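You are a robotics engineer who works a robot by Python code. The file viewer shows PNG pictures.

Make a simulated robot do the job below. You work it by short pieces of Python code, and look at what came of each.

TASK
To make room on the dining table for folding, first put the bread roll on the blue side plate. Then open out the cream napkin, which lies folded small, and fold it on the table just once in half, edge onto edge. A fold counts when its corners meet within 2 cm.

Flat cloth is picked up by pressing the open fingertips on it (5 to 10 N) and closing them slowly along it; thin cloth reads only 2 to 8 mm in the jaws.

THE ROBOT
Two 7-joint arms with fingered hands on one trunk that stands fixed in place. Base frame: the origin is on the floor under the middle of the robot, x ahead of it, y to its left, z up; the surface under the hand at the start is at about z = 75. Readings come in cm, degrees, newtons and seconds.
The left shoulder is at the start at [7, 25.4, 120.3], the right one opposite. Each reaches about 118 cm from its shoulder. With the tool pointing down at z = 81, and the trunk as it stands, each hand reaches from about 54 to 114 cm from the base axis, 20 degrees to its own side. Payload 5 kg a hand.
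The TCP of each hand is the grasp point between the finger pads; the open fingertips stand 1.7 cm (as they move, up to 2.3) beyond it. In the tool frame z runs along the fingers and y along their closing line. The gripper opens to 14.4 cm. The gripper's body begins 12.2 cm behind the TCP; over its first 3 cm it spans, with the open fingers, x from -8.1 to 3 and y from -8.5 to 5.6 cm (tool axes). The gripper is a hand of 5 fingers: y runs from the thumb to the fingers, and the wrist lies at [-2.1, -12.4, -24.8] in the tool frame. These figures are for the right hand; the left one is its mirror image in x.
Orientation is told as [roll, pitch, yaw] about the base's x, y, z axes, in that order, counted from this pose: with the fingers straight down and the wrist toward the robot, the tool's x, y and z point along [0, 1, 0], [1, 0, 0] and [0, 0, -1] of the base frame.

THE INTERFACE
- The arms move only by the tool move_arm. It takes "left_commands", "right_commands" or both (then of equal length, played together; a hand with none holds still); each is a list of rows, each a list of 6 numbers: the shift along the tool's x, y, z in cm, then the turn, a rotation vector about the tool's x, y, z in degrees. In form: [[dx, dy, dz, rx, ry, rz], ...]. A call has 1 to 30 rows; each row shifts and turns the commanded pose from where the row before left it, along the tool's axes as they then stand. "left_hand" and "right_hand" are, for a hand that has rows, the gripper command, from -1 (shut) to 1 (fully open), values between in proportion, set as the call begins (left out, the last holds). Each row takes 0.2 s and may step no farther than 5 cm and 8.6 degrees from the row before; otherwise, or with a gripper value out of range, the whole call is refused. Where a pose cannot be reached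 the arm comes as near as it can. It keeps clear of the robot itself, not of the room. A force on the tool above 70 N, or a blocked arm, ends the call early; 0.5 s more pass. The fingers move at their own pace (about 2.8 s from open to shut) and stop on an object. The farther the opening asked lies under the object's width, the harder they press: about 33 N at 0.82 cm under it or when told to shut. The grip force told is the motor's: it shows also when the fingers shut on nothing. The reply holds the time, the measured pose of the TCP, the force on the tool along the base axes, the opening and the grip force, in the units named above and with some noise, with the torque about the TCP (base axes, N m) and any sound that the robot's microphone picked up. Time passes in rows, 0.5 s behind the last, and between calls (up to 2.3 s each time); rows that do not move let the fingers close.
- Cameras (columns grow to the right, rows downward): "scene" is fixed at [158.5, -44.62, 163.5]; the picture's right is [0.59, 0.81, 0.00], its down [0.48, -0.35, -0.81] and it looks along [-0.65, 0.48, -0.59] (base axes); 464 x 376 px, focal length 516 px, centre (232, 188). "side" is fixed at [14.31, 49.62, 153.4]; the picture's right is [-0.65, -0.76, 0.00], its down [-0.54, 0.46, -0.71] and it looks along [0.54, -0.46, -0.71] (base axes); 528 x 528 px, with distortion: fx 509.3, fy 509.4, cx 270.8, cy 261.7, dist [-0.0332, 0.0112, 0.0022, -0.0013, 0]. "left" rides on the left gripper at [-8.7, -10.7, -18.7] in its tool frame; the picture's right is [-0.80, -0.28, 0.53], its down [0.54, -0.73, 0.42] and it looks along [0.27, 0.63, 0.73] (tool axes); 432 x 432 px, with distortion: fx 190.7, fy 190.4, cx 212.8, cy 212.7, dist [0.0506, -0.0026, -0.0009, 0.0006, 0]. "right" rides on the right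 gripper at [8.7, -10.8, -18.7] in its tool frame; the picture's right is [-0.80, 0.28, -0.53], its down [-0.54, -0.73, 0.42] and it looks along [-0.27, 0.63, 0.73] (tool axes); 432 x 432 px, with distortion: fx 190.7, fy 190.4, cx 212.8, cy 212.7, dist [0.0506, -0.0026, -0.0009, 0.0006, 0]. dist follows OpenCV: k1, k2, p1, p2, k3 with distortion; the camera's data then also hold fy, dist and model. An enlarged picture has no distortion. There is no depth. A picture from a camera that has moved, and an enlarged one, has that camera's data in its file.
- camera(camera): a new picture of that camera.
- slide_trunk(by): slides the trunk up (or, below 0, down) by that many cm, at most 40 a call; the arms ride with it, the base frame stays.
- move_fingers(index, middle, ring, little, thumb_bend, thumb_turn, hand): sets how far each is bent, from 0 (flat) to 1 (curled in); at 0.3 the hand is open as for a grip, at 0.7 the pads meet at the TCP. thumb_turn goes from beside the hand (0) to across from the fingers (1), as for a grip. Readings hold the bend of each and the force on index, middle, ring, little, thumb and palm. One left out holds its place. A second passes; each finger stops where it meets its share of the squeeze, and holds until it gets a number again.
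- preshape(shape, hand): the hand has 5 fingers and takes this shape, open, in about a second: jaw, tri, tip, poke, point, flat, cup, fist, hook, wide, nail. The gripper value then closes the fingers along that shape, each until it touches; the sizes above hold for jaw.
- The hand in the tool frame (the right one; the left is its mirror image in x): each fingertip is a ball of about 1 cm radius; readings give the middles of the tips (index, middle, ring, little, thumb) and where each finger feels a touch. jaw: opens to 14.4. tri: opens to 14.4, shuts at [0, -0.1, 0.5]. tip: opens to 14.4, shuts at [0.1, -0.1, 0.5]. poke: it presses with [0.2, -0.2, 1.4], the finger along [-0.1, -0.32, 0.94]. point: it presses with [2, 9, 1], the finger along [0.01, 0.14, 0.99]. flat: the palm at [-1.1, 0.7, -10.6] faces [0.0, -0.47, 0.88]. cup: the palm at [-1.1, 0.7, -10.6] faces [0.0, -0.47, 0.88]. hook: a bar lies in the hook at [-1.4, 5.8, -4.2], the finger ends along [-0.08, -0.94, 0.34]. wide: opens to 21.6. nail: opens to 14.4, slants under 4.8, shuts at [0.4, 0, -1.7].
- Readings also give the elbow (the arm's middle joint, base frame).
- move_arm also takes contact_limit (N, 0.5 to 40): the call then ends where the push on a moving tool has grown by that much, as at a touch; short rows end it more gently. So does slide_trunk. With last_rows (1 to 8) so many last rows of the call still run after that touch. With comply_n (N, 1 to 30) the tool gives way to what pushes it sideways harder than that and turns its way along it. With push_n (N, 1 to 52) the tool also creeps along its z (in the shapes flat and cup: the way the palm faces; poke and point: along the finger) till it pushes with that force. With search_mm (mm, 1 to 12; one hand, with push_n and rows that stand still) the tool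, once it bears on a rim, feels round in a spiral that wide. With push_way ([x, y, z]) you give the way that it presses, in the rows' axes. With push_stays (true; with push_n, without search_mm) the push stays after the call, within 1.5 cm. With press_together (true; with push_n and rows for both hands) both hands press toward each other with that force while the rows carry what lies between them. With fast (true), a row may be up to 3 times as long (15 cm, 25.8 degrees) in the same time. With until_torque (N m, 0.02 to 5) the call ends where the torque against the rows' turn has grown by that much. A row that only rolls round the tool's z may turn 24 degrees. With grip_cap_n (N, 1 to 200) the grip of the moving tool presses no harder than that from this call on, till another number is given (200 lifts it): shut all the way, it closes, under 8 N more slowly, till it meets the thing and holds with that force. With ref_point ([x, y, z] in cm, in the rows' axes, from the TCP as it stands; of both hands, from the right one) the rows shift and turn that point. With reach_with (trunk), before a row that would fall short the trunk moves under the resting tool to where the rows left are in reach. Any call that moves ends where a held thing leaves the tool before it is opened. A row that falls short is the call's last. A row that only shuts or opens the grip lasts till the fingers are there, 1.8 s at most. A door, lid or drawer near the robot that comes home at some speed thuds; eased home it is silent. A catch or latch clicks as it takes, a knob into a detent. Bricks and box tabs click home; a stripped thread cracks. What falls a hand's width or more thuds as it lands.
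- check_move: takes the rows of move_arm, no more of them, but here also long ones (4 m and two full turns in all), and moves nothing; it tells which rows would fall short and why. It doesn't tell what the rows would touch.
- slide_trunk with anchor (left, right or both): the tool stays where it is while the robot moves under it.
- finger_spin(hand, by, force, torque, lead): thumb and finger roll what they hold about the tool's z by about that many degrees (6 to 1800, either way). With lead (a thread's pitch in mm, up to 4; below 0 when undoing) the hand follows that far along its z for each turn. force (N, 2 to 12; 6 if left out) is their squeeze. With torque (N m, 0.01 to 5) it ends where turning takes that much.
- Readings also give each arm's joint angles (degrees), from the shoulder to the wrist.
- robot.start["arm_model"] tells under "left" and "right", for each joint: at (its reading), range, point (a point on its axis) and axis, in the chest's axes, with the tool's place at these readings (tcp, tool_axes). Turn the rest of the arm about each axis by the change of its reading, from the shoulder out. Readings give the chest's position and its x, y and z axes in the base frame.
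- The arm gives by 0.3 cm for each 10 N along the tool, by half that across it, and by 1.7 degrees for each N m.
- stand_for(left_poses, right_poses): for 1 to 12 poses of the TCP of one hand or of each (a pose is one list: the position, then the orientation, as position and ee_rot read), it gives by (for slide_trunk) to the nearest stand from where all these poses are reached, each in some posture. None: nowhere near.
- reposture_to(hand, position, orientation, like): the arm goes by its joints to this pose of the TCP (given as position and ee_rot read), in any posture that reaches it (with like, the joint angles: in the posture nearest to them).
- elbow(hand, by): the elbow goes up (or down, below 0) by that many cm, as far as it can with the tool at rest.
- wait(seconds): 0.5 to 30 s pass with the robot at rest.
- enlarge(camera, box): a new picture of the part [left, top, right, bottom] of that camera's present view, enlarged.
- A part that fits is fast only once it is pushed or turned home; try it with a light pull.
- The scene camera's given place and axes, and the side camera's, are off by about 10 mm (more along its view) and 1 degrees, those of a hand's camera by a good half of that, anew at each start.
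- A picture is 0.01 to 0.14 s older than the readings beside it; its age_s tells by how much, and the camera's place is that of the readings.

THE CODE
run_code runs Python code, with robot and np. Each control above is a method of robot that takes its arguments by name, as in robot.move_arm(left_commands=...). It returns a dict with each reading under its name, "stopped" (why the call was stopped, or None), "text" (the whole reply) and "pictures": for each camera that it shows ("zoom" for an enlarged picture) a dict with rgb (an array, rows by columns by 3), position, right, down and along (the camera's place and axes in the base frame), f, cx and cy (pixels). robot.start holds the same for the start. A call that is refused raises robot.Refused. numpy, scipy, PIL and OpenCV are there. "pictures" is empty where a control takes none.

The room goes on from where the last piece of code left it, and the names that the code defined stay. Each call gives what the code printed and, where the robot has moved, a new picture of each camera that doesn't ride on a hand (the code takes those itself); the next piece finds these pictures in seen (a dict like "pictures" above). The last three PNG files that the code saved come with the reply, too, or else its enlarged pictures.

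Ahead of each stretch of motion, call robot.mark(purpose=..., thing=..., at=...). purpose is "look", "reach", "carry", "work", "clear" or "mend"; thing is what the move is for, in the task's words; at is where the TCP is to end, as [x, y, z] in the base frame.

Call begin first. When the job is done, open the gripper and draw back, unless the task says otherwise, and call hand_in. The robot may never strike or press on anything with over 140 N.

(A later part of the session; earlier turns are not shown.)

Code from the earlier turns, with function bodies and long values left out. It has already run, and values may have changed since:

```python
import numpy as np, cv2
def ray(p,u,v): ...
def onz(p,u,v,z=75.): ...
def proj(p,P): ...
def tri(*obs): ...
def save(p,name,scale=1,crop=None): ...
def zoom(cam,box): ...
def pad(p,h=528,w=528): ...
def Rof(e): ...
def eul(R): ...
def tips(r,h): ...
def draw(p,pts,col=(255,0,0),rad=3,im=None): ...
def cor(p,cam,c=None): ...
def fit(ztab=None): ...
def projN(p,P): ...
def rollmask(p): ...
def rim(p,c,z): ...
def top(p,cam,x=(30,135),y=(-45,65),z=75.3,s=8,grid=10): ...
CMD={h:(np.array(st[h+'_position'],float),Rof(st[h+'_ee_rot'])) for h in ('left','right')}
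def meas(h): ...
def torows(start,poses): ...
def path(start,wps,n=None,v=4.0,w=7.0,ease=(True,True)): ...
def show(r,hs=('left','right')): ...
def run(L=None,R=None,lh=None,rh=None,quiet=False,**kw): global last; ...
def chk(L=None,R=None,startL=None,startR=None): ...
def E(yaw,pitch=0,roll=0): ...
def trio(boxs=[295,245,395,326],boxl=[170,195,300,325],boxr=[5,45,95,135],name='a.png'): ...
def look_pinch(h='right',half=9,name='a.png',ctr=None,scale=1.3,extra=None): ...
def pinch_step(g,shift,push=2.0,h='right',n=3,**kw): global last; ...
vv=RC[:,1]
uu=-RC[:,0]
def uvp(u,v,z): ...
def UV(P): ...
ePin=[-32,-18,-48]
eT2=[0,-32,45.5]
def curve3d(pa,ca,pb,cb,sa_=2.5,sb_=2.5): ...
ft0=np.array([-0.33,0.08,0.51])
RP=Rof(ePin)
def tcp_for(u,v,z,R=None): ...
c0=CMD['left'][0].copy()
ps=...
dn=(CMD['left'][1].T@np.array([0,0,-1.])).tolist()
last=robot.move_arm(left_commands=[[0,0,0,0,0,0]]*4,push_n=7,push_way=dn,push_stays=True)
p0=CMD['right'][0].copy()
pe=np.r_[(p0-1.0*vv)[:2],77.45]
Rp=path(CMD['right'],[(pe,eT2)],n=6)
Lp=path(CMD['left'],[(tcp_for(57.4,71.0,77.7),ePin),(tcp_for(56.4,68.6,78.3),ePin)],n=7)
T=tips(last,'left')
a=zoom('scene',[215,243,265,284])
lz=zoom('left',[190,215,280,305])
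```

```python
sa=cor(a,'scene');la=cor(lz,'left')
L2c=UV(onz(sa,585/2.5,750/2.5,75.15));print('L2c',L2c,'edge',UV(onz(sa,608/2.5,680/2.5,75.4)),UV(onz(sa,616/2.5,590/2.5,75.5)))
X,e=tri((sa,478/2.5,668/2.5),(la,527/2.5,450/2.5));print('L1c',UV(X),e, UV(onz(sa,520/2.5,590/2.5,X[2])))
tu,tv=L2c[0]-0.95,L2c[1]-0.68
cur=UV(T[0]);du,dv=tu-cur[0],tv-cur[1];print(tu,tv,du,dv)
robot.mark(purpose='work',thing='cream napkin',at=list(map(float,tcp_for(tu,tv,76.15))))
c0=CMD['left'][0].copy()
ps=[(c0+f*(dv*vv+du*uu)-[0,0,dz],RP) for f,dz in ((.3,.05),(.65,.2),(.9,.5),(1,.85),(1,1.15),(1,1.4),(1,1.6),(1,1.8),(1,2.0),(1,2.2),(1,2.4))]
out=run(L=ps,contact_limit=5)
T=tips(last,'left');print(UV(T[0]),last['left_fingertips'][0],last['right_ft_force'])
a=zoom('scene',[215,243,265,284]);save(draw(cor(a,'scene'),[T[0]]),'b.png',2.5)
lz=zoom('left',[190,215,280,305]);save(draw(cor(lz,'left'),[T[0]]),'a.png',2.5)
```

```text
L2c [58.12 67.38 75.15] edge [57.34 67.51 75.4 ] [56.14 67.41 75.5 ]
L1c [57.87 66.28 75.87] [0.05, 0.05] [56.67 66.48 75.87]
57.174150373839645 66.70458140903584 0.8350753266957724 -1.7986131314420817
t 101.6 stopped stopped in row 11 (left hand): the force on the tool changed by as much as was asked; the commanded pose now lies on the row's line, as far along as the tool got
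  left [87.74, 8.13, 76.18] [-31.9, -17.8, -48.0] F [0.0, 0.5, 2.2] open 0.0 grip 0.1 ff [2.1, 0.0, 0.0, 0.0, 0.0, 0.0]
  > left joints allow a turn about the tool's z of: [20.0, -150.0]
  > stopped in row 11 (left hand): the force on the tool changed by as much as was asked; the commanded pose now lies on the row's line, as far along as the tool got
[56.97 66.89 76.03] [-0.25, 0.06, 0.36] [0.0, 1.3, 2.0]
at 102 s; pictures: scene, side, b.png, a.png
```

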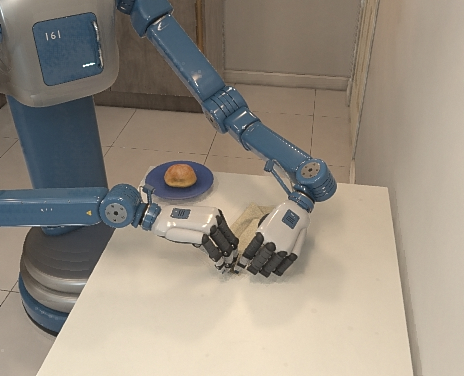

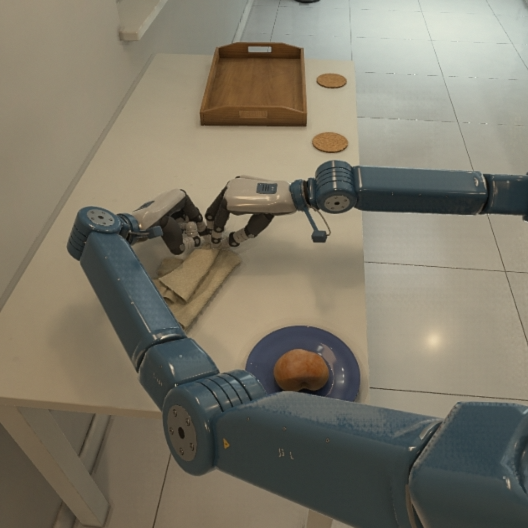

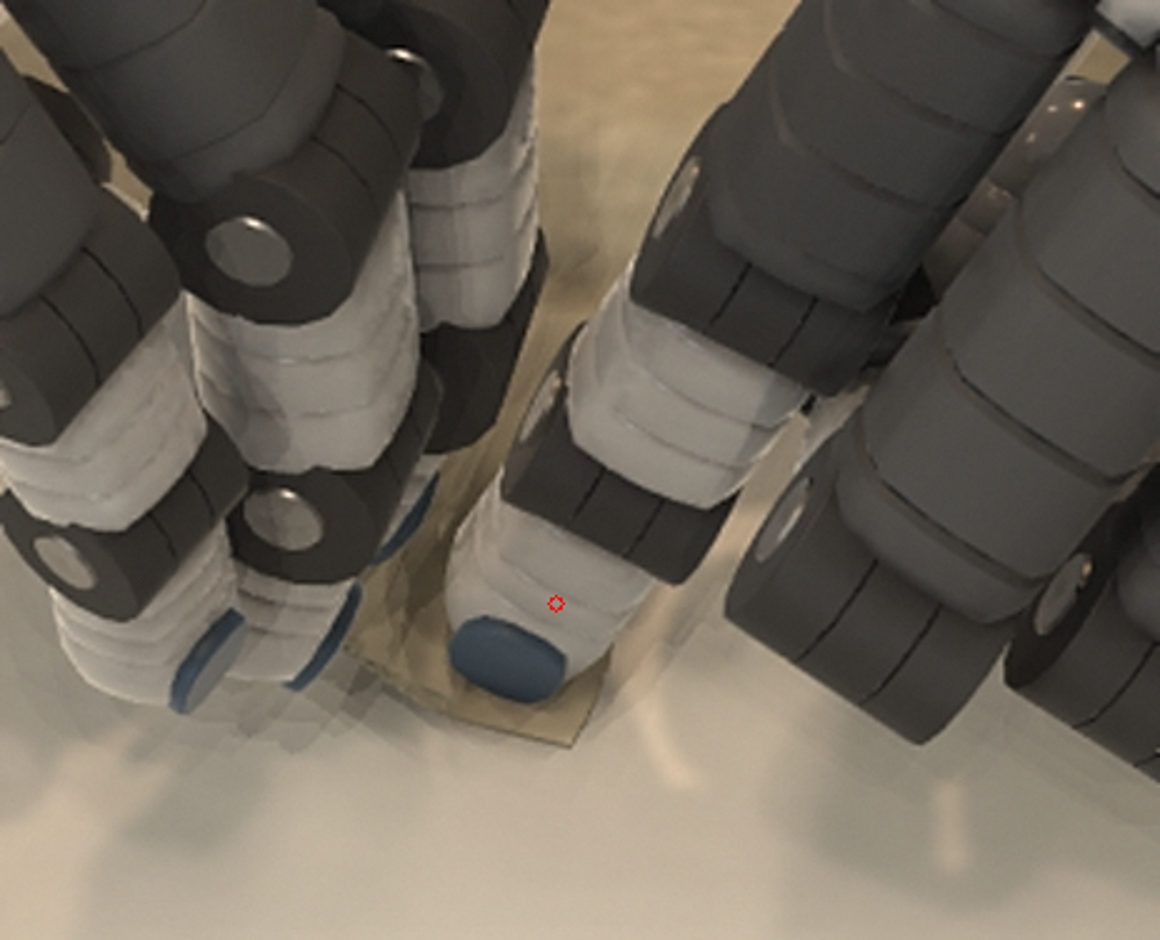

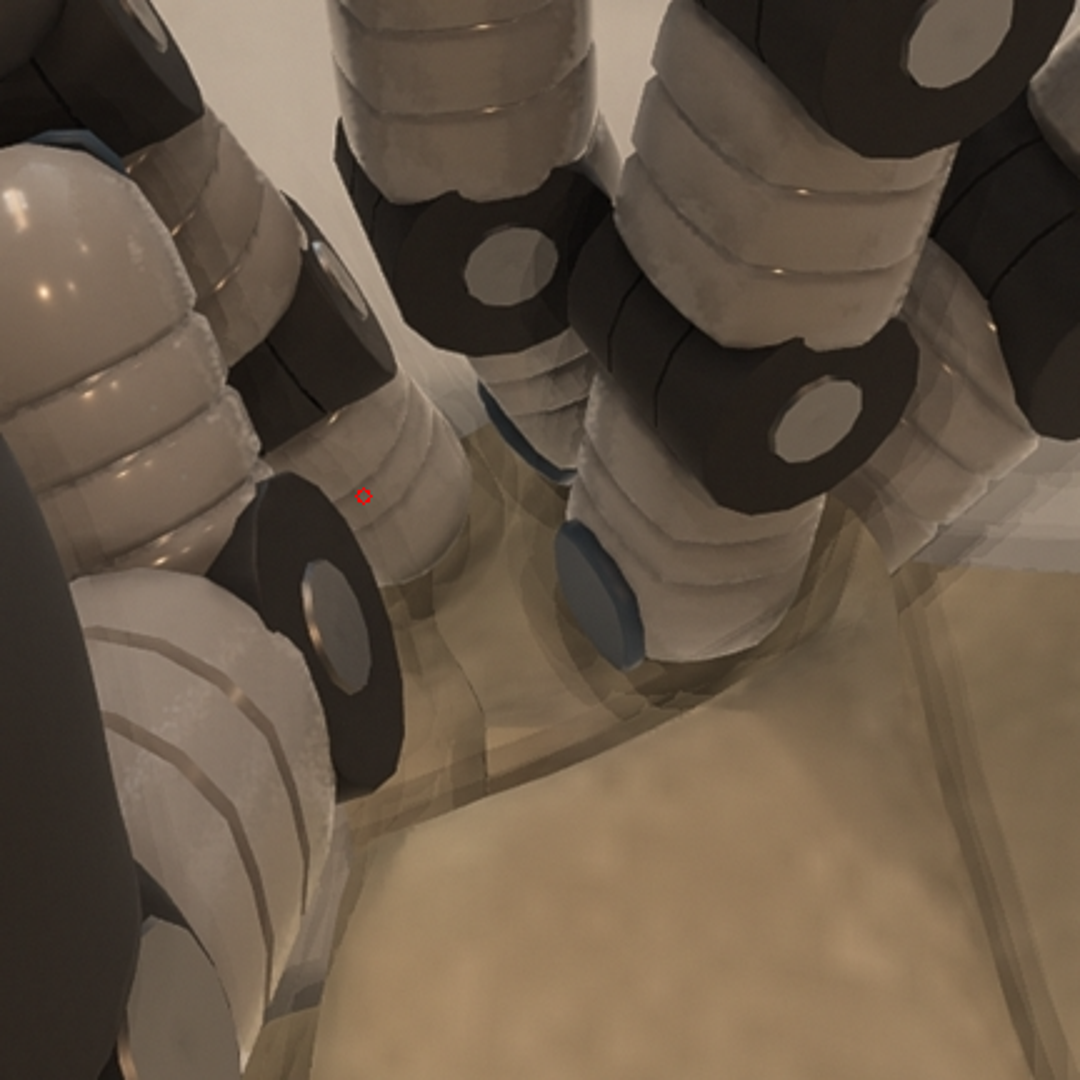

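```python
dn=(CMD['left'][1].T@np.array([0,0,-1.])).tolist()
last=robot.move_arm(left_commands=[[0,0,0,0,0,0]]*5,push_n=10,push_way=dn,push_stays=True);show(last,['left']);CMD['left']=meas('left')
print(last['left_mean force'],last['left_touch'] if 'left_touch' in last else '')
T=tips(last,'left');print(UV(T[0]))
p0=CMD['right'][0].copy()
robot.mark(purpose='work',thing='cream napkin',at=list(map(float,p0-1.0*vv-0.4*uu+[0,0,0.8])))
run(R=[CMD['right']]*2+path(CMD['right'],[(p0-1.0*vv-0.4*uu+[0,0,0.8],eT2)],n=6),grip_cap_n=1.0)
show(last,['left'])
a=zoom('scene',[212,240,262,281]);save(a,'b.png',2.5)
lz=zoom('left',[190,205,290,305]);save(lz,'a.png',2.5)
```

```text
t 102.8 stopped None
  left [87.77, 8.11, 76.17] [-32.0, -18.0, -48.1] F [-2.3, 0.2, 11.2] open 0.0 grip 0.0 ff [10.7, 0.1, 0.0, 0.1, 0.0, 0.0]
  > left joints allow a turn about the tool's z of: [20.0, -150.0]
[-2.15, 0.76, 8.39] [[0.49, 0.32, 1.29], None, None, None, None]
[57.06 66.88 76.08]
t 104.7 stopped None
  right [83.06, 6.54, 78.44] [0.5, -32.3, 45.3] F [1.1, 0.9, 0.9] open 0.0 grip 0.4 ff [0.0, 0.0, 0.0, 0.0, 0.1, 0.0]
  > right joints allow a turn about the tool's z of: [70.0, -10.0]
t 104.7 stopped None
  left [87.77, 8.11, 76.17] [-32.1, -18.1, -48.0] F [-2.3, 1.4, 10.8] open 0.0 grip 0.0 ff [10.7, 0.0, 0.0, 0.0, 0.0, 0.0]
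  > right joints allow a turn about the tool's z of: [70.0, -10.0]
at 105 s; pictures: scene, side, b.png, a.png
```

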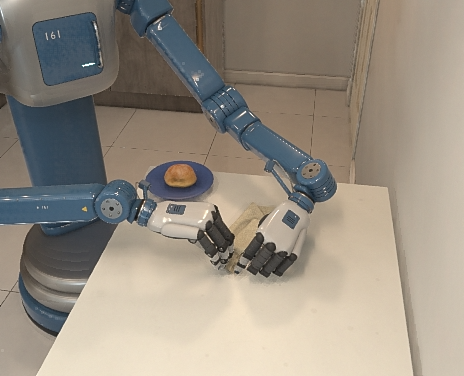

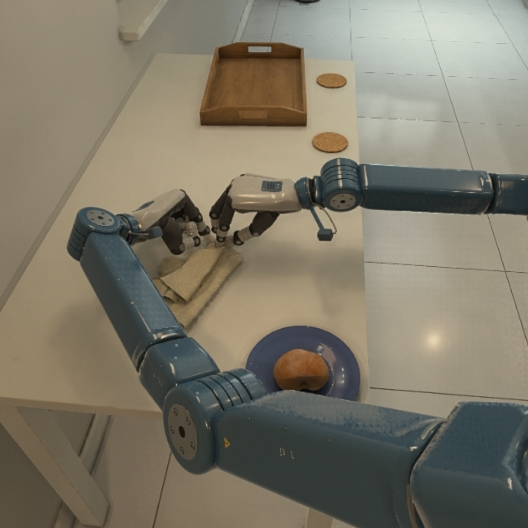

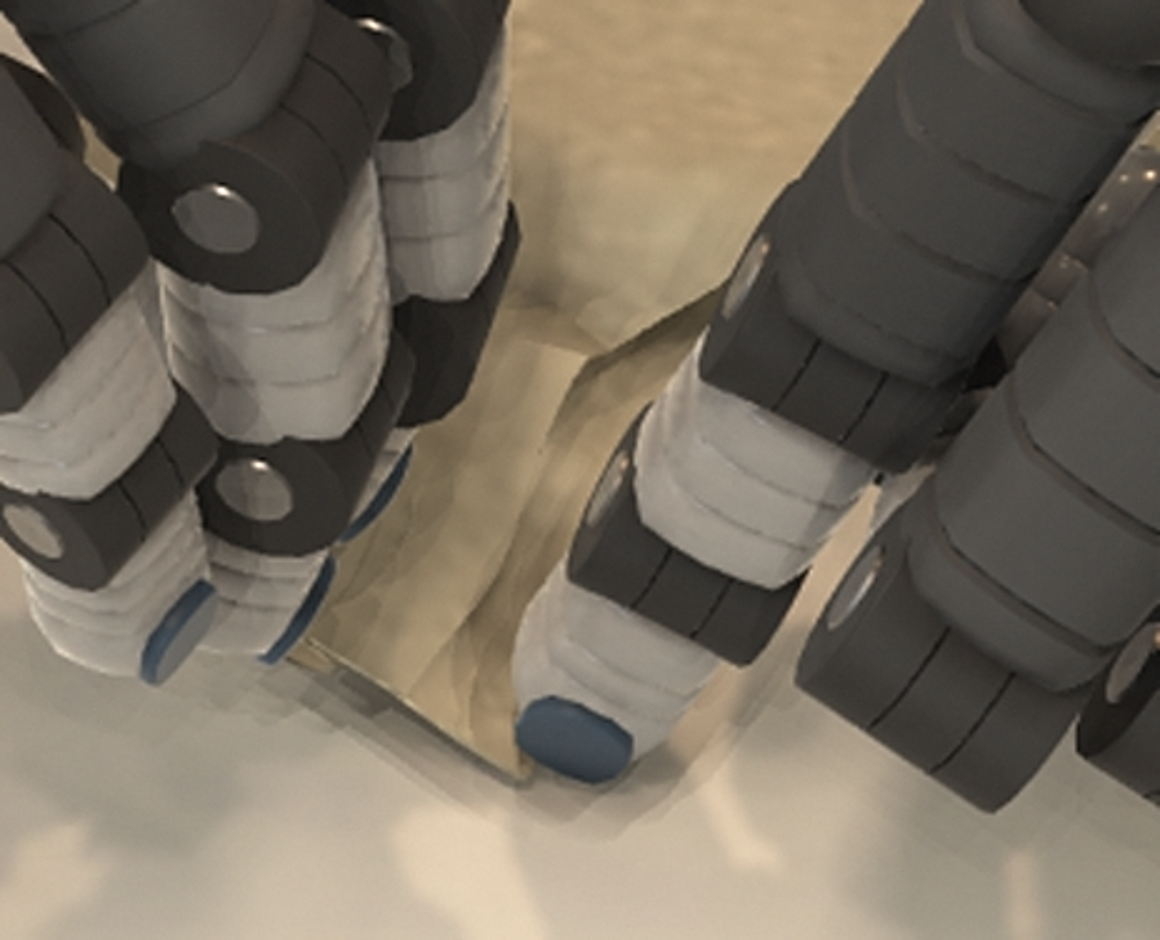

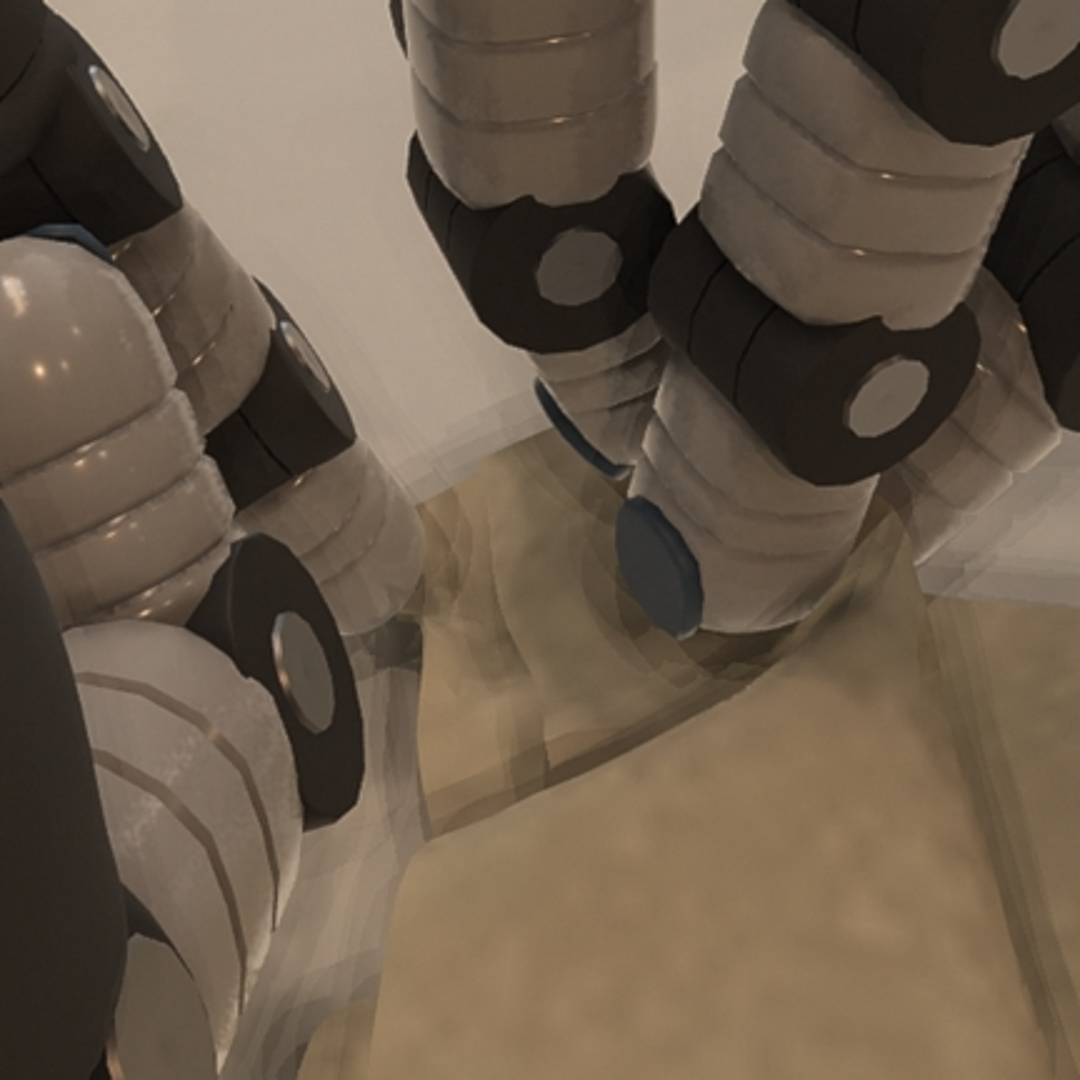

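```python
def topuv(p,cam,u=(28,64),v=(50,84),z=75.3,s=22,grid=5):
    us=np.arange(u[1],u[0],-1/s);vs=np.arange(v[1],v[0],-1/s)
    U_,V_=np.meshgrid(us,vs,indexing='ij');P=U_.reshape(-1,1)*uu+V_.reshape(-1,1)*vv+[0,0,z]
    uv=projN(cor(p,cam),P).astype(np.float32)
    im=cv2.remap(p['rgb'],uv[:,0].reshape(U_.shape),uv[:,1].reshape(U_.shape),cv2.INTER_CUBIC)
    for gu in range(int(np.ceil(u[0]/grid))*grid,int(u[1])+1,grid):
        r=int((u[1]-gu)*s);cv2.putText(im,'u%d'%gu,(2,r-2),0,.45,(255,0,0),1)
        for gv in range(int(np.ceil(v[0]/grid))*grid,int(v[1])+1,grid):
            cv2.drawMarker(im,(int((v[1]-gv)*s),r),(255,0,0),cv2.MARKER_CROSS,6,1)
    for gv in range(int(np.ceil(v[0]/grid))*grid,int(v[1])+1,grid): cv2.putText(im,'v%d'%gv,(int((v[1]-gv)*s)+2,12),0,.45,(255,0,0),1)
    return im
dz=zoom('side',[125,215,265,355]);lz=zoom('left',[170,200,402,432]);rz=zoom('right',[20,140,260,380])
save(np.hstack([topuv(dz,'side'),topuv(lz,'left')]),'a.png')
save(topuv(rz,'right'),'b.png');save(lz,'c.png',2.2)
```

```text
at 105 s; pictures: a.png, b.png, c.png
```

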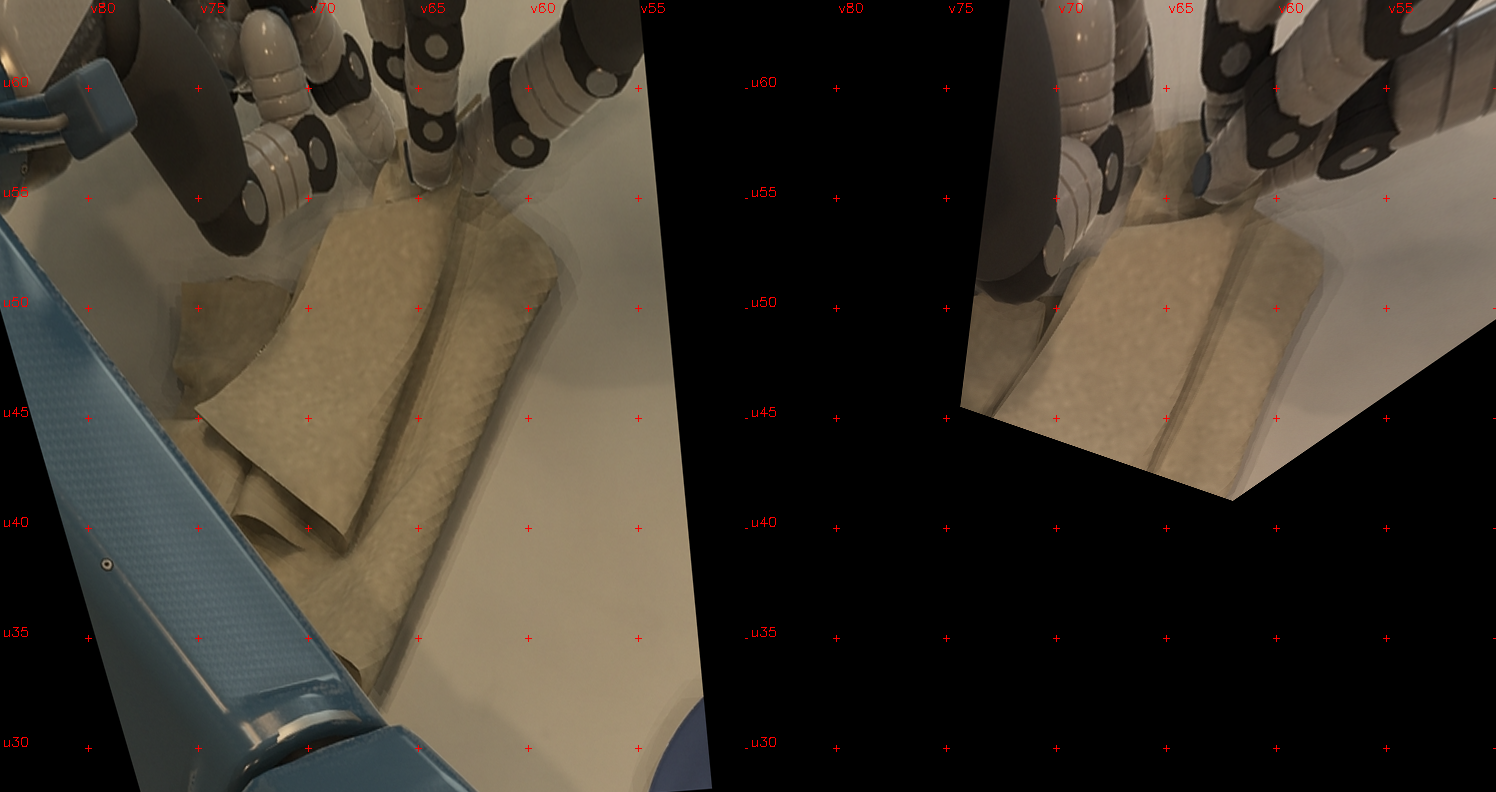

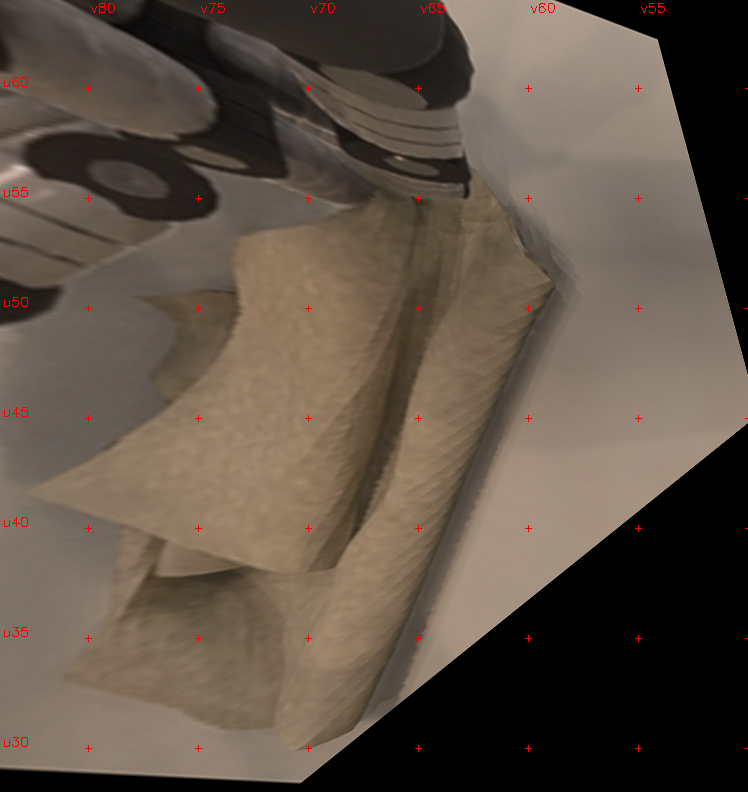

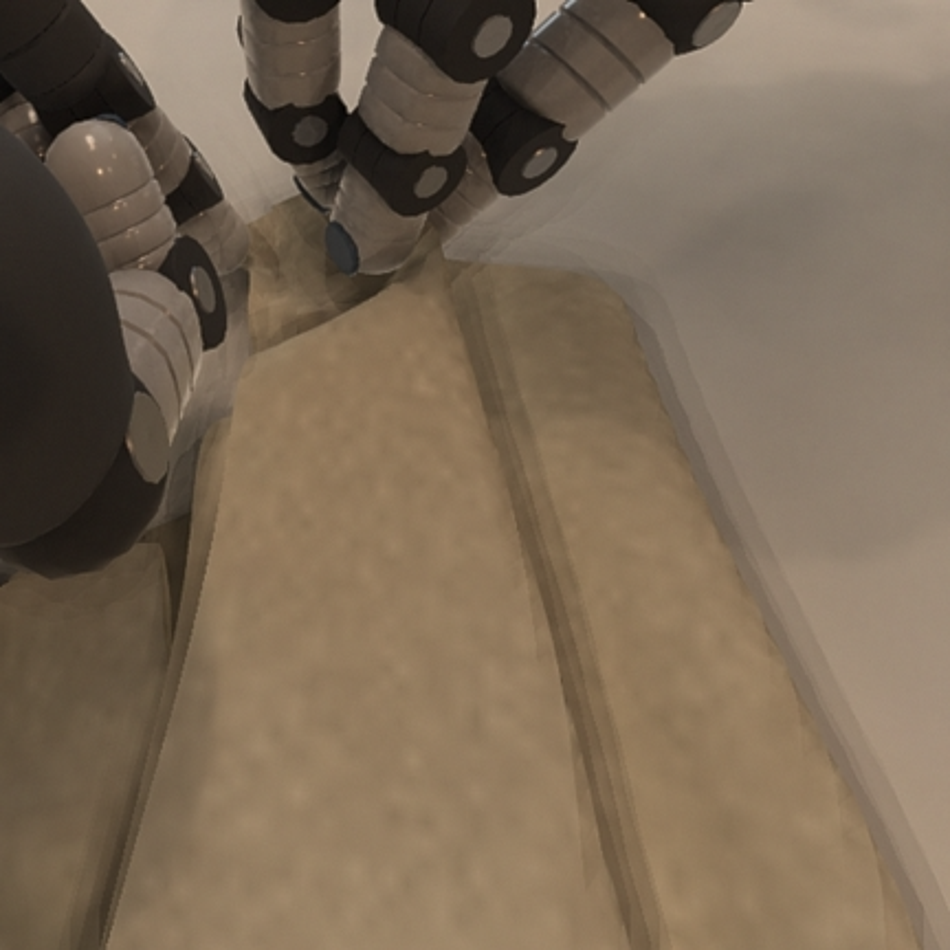

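```python
CMD['left']=meas('left')
robot.mark(purpose='mend',thing='cream napkin',at=list(map(float,uvp(50.7,69.8,77.9))))
Lp=path(CMD['left'],[(tcp_for(56.6,69.5,79.2),ePin),(tcp_for(53,75.5,81),ePin),(tcp_for(49.6,76.8,80.5),ePin),(tcp_for(49.2,75.2,79.0),ePin)],n=12)
Rp=path(CMD['right'],[(uvp(54.4,63.6,80.3),eT2),(uvp(52.5,68.5,81.2),eT2),(uvp(50.7,70.8,80.0),eT2),(uvp(50.7,69.8,77.9),eT2)],n=12)
for (p_,_),(q_,_) in zip(Lp,Rp): print(UV(p_+RP@ft0)-UV(q_),end=' ')
run(L=Lp,R=Rp,grip_cap_n=4)
T=tips(last,'left');print(UV(T[0]),UV(meas('right')[0]))
c=projN(cor(seen['scene'],'scene'),[uvp(50.5,72.5,76.5)])[0]
a=zoom('scene',[c[0]-25,c[1]-22,c[0]+25,c[1]+19]);save(draw(cor(a,'scene'),[T[0]]),'b.png',2.5)
lz=zoom('left',[185,205,285,305]);save(draw(cor(lz,'left'),[T[0]]),'a.png',2.5)
```

```text
[ 2.47  4.03 -2.27] [ 2.51  4.57 -2.17] [ 2.45  5.16 -1.59] [ 2.29  5.34 -1.2 ] [ 2.04  5.46 -0.84] [ 1.71  5.64 -0.51] [ 1.35  5.98 -0.24] [1.09 5.99 0.15] [-0.1   6.05  0.6 ] [-1.17  6.    1.05] [-1.43  5.64  1.13] [-1.5  5.4  1.1] t 108.4 stopped None
  left [88.18, 19.49, 78.83] [-31.9, -17.7, -48.0] F [-0.4, -0.1, 0.1] open 0.0 grip 0.1 ff [0.0, 0.1, 0.0, 0.1, 0.1, 0.0]
  right [85.03, 14.1, 78.13] [0.5, -32.2, 45.3] F [-0.1, 0.0, 0.8] open 0.0 grip 4.3 ff [0.0, 0.1, 0.1, 0.0, 0.0, 0.1]
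  > left joints allow a turn about the tool's z of: [20.0, -160.0]
  > right joints allow a turn about the tool's z of: [60.0, -10.0]
[49.18 75.19 78.6 ] [50.76 69.66 78.13]
at 109 s; pictures: scene, side, b.png, a.png
```

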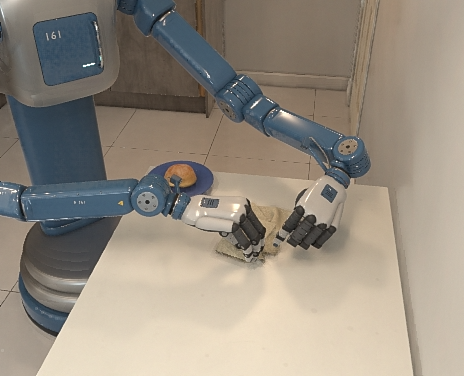

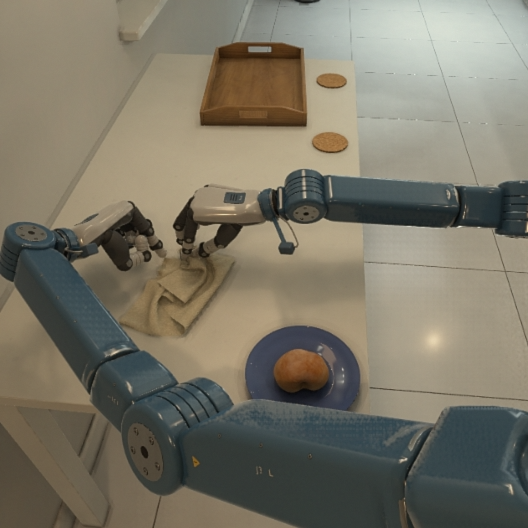

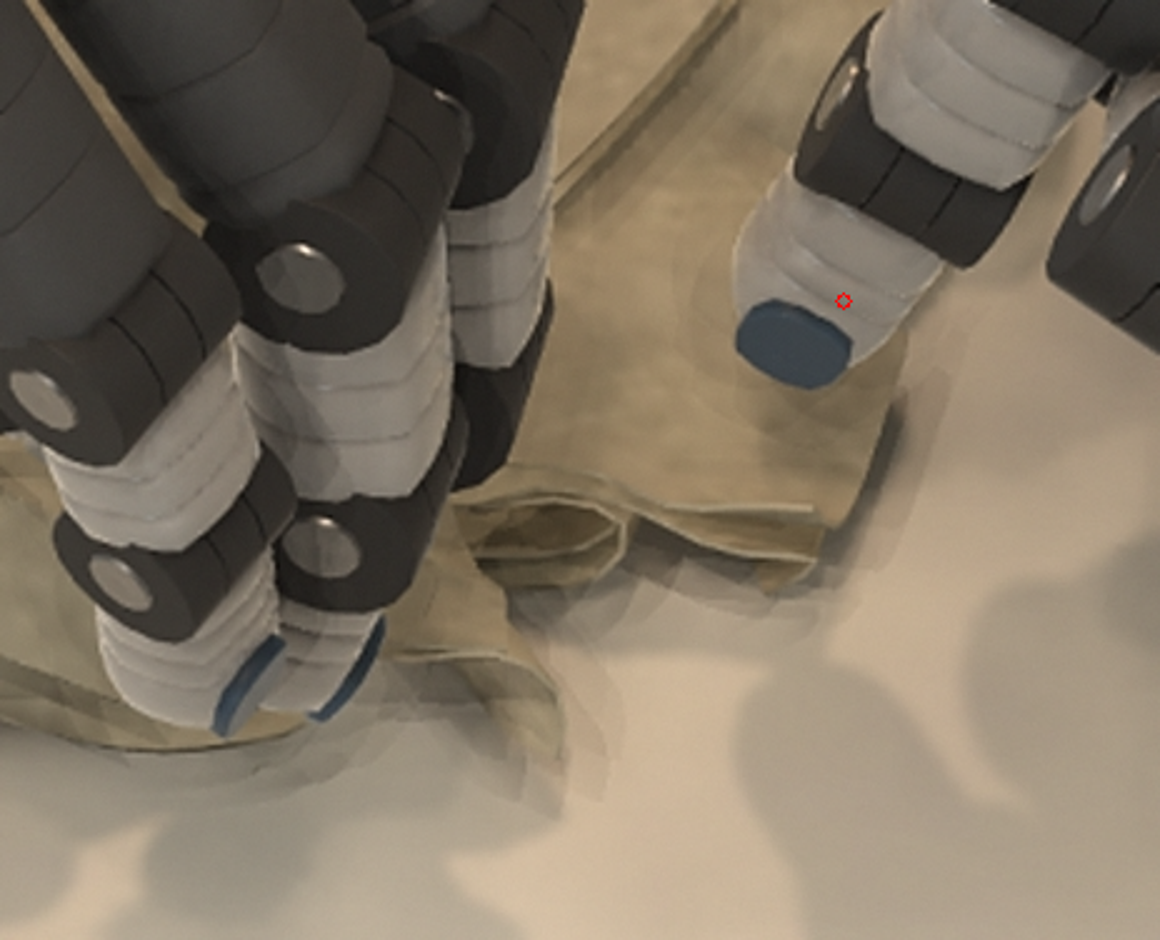

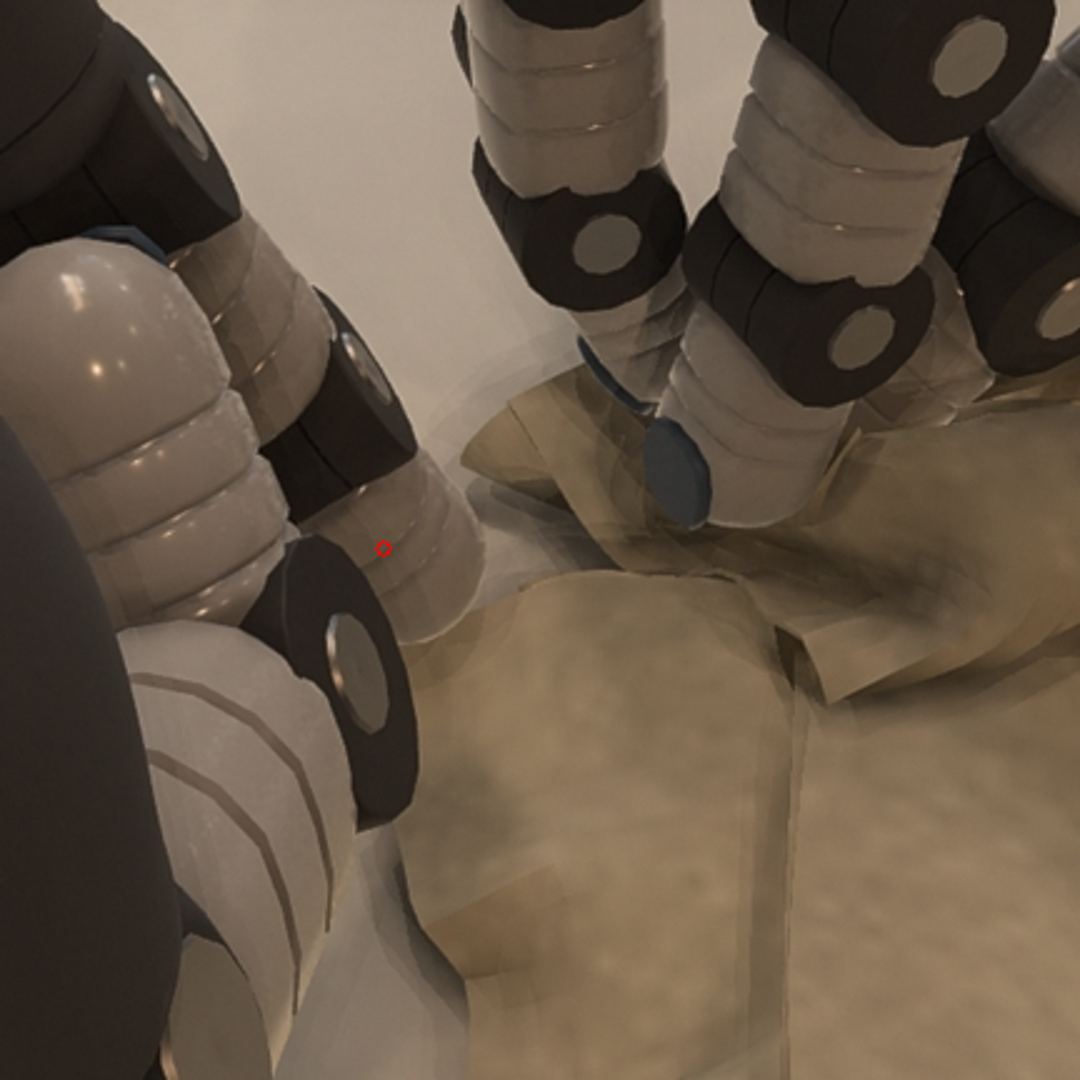

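```python
dz=zoom('side',[115,215,255,355]);lz=zoom('left',[190,190,420,420]);rz=zoom('right',[20,140,280,400]);a=zoom('scene',[205,195,305,276])
save(dz,'a.png',2);save(np.hstack([lz['rgb'],rz['rgb']]),'b.png',1.9);save(a,'c.png',2.4)
```

```text
at 111 s; pictures: a.png, b.png, c.png
```

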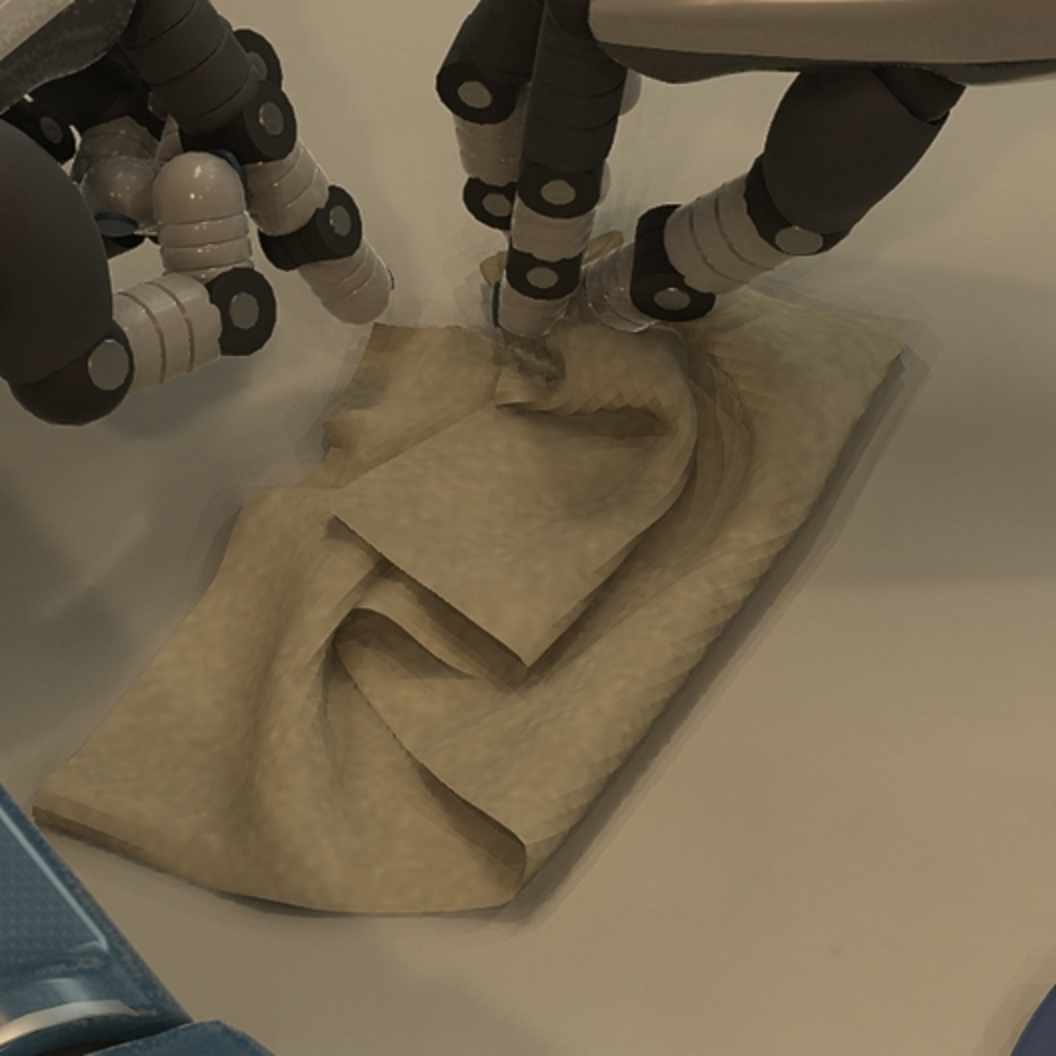

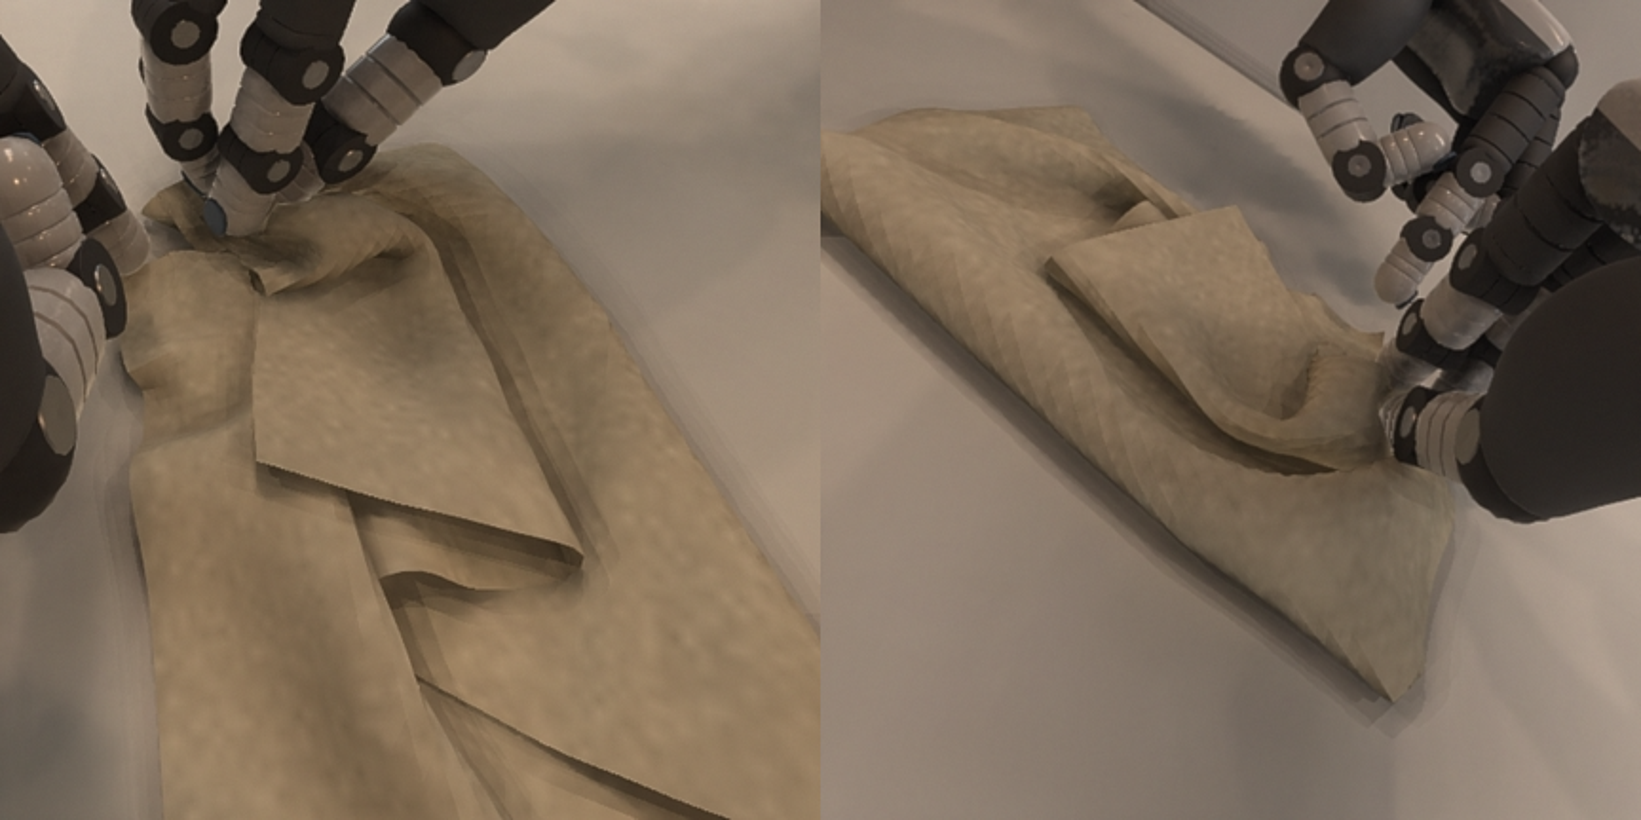

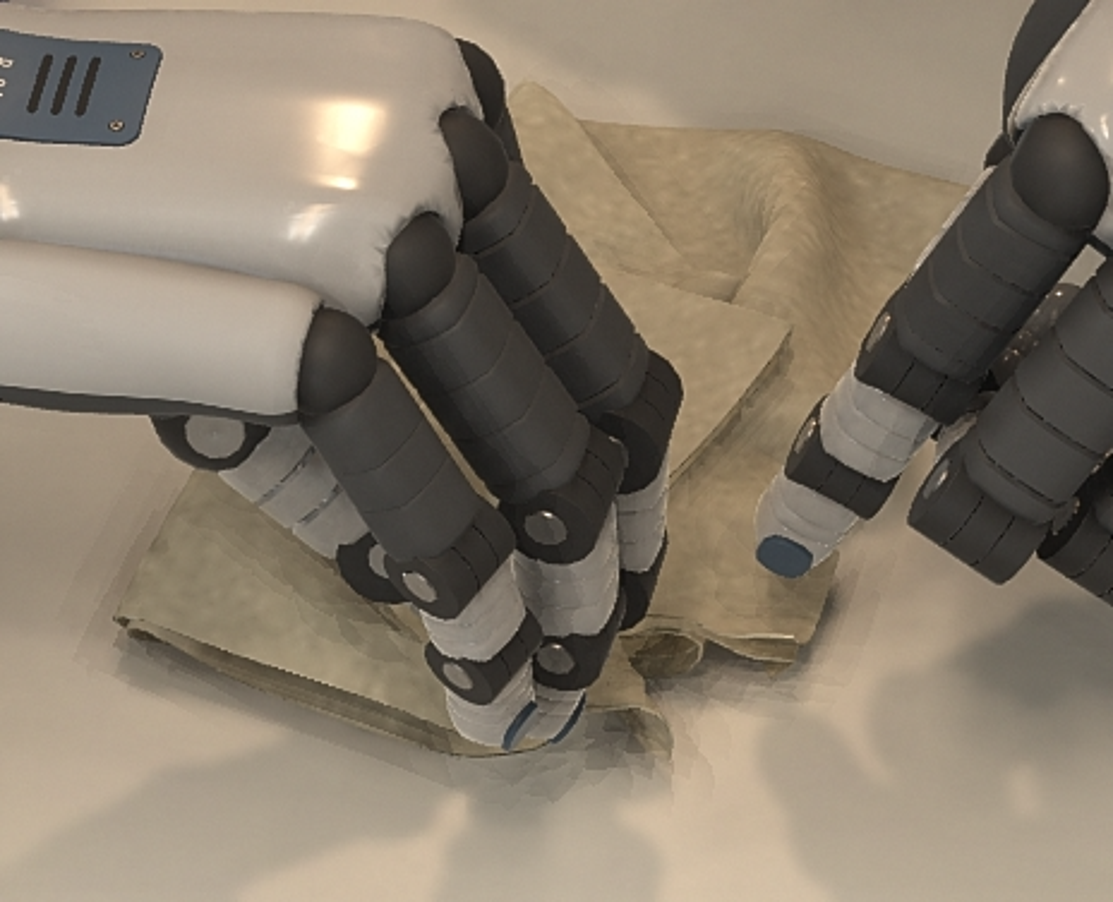

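```python
robot.mark(purpose='mend',thing='cream napkin',at=list(map(float,uvp(45.6,70.7,78.2))))
Lp=path(CMD['left'],[(tcp_for(49.2,77.2,80.5),ePin),(tcp_for(48.5,78.2,81),ePin),(tcp_for(48.0,77.6,80.2),ePin),(tcp_for(47.8,76.0,79.0),ePin)],n=12)
Rp=path(CMD['right'],[(uvp(50.6,70.3,81.5),eT2),(uvp(47,72.2,82),eT2),(uvp(45.6,72.0,80.2),eT2),(uvp(45.6,70.7,78.2),eT2)],n=12)
print(np.array([UV(p_+RP@ft0)-UV(q_) for (p_,_),(q_,_) in zip(Lp,Rp)]).T)
run(L=Lp,R=Rp)
T=tips(last,'left');print(UV(T[0]),UV(meas('right')[0]))
c=projN(cor(seen['scene'],'scene'),[uvp(47.5,73.5,76.5)])[0]
a=zoom('scene',[c[0]-25,c[1]-22,c[0]+25,c[1]+19]);save(draw(cor(a,'scene'),[T[0]]),'b.png',2.5)
lz=zoom('left',[185,205,285,305]);save(draw(cor(lz,'left'),[T[0]]),'a.png',2.5)
```

```text
[[-1.48 -1.42 -1.32 -1.26 -0.73  0.14  1.19  1.67  2.17  2.34  2.28  2.2 ]
 [ 5.53  5.84  6.24  6.6   6.6   6.47  5.96  5.43  5.18  5.12  5.21  5.3 ]
 [ 0.68 -0.16 -0.99 -1.22 -1.12 -0.98 -1.12 -1.28 -0.52  0.08  0.56  0.8 ]]
t 114.2 stopped None
  left [87.71, 21.15, 78.93] [-31.9, -17.7, -48.0] F [-0.4, -0.5, 0.6] open 0.0 grip 0.0 ff [0.0, 0.2, 0.0, 0.1, 0.0, 0.0]
  right [82.09, 18.31, 78.36] [0.5, -32.3, 45.3] F [0.1, 0.7, 1.3] open 0.0 grip 4.1 ff [0.1, 0.0, 0.0, 0.0, 0.0, 0.0]
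  > left joints allow a turn about the tool's z of: [20.0, -160.0]
  > right joints allow a turn about the tool's z of: [50.0, -20.0]
[47.68 76.05 78.7 ] [45.72 70.6  78.36]
at 115 s; pictures: scene, side, b.png, a.png
```

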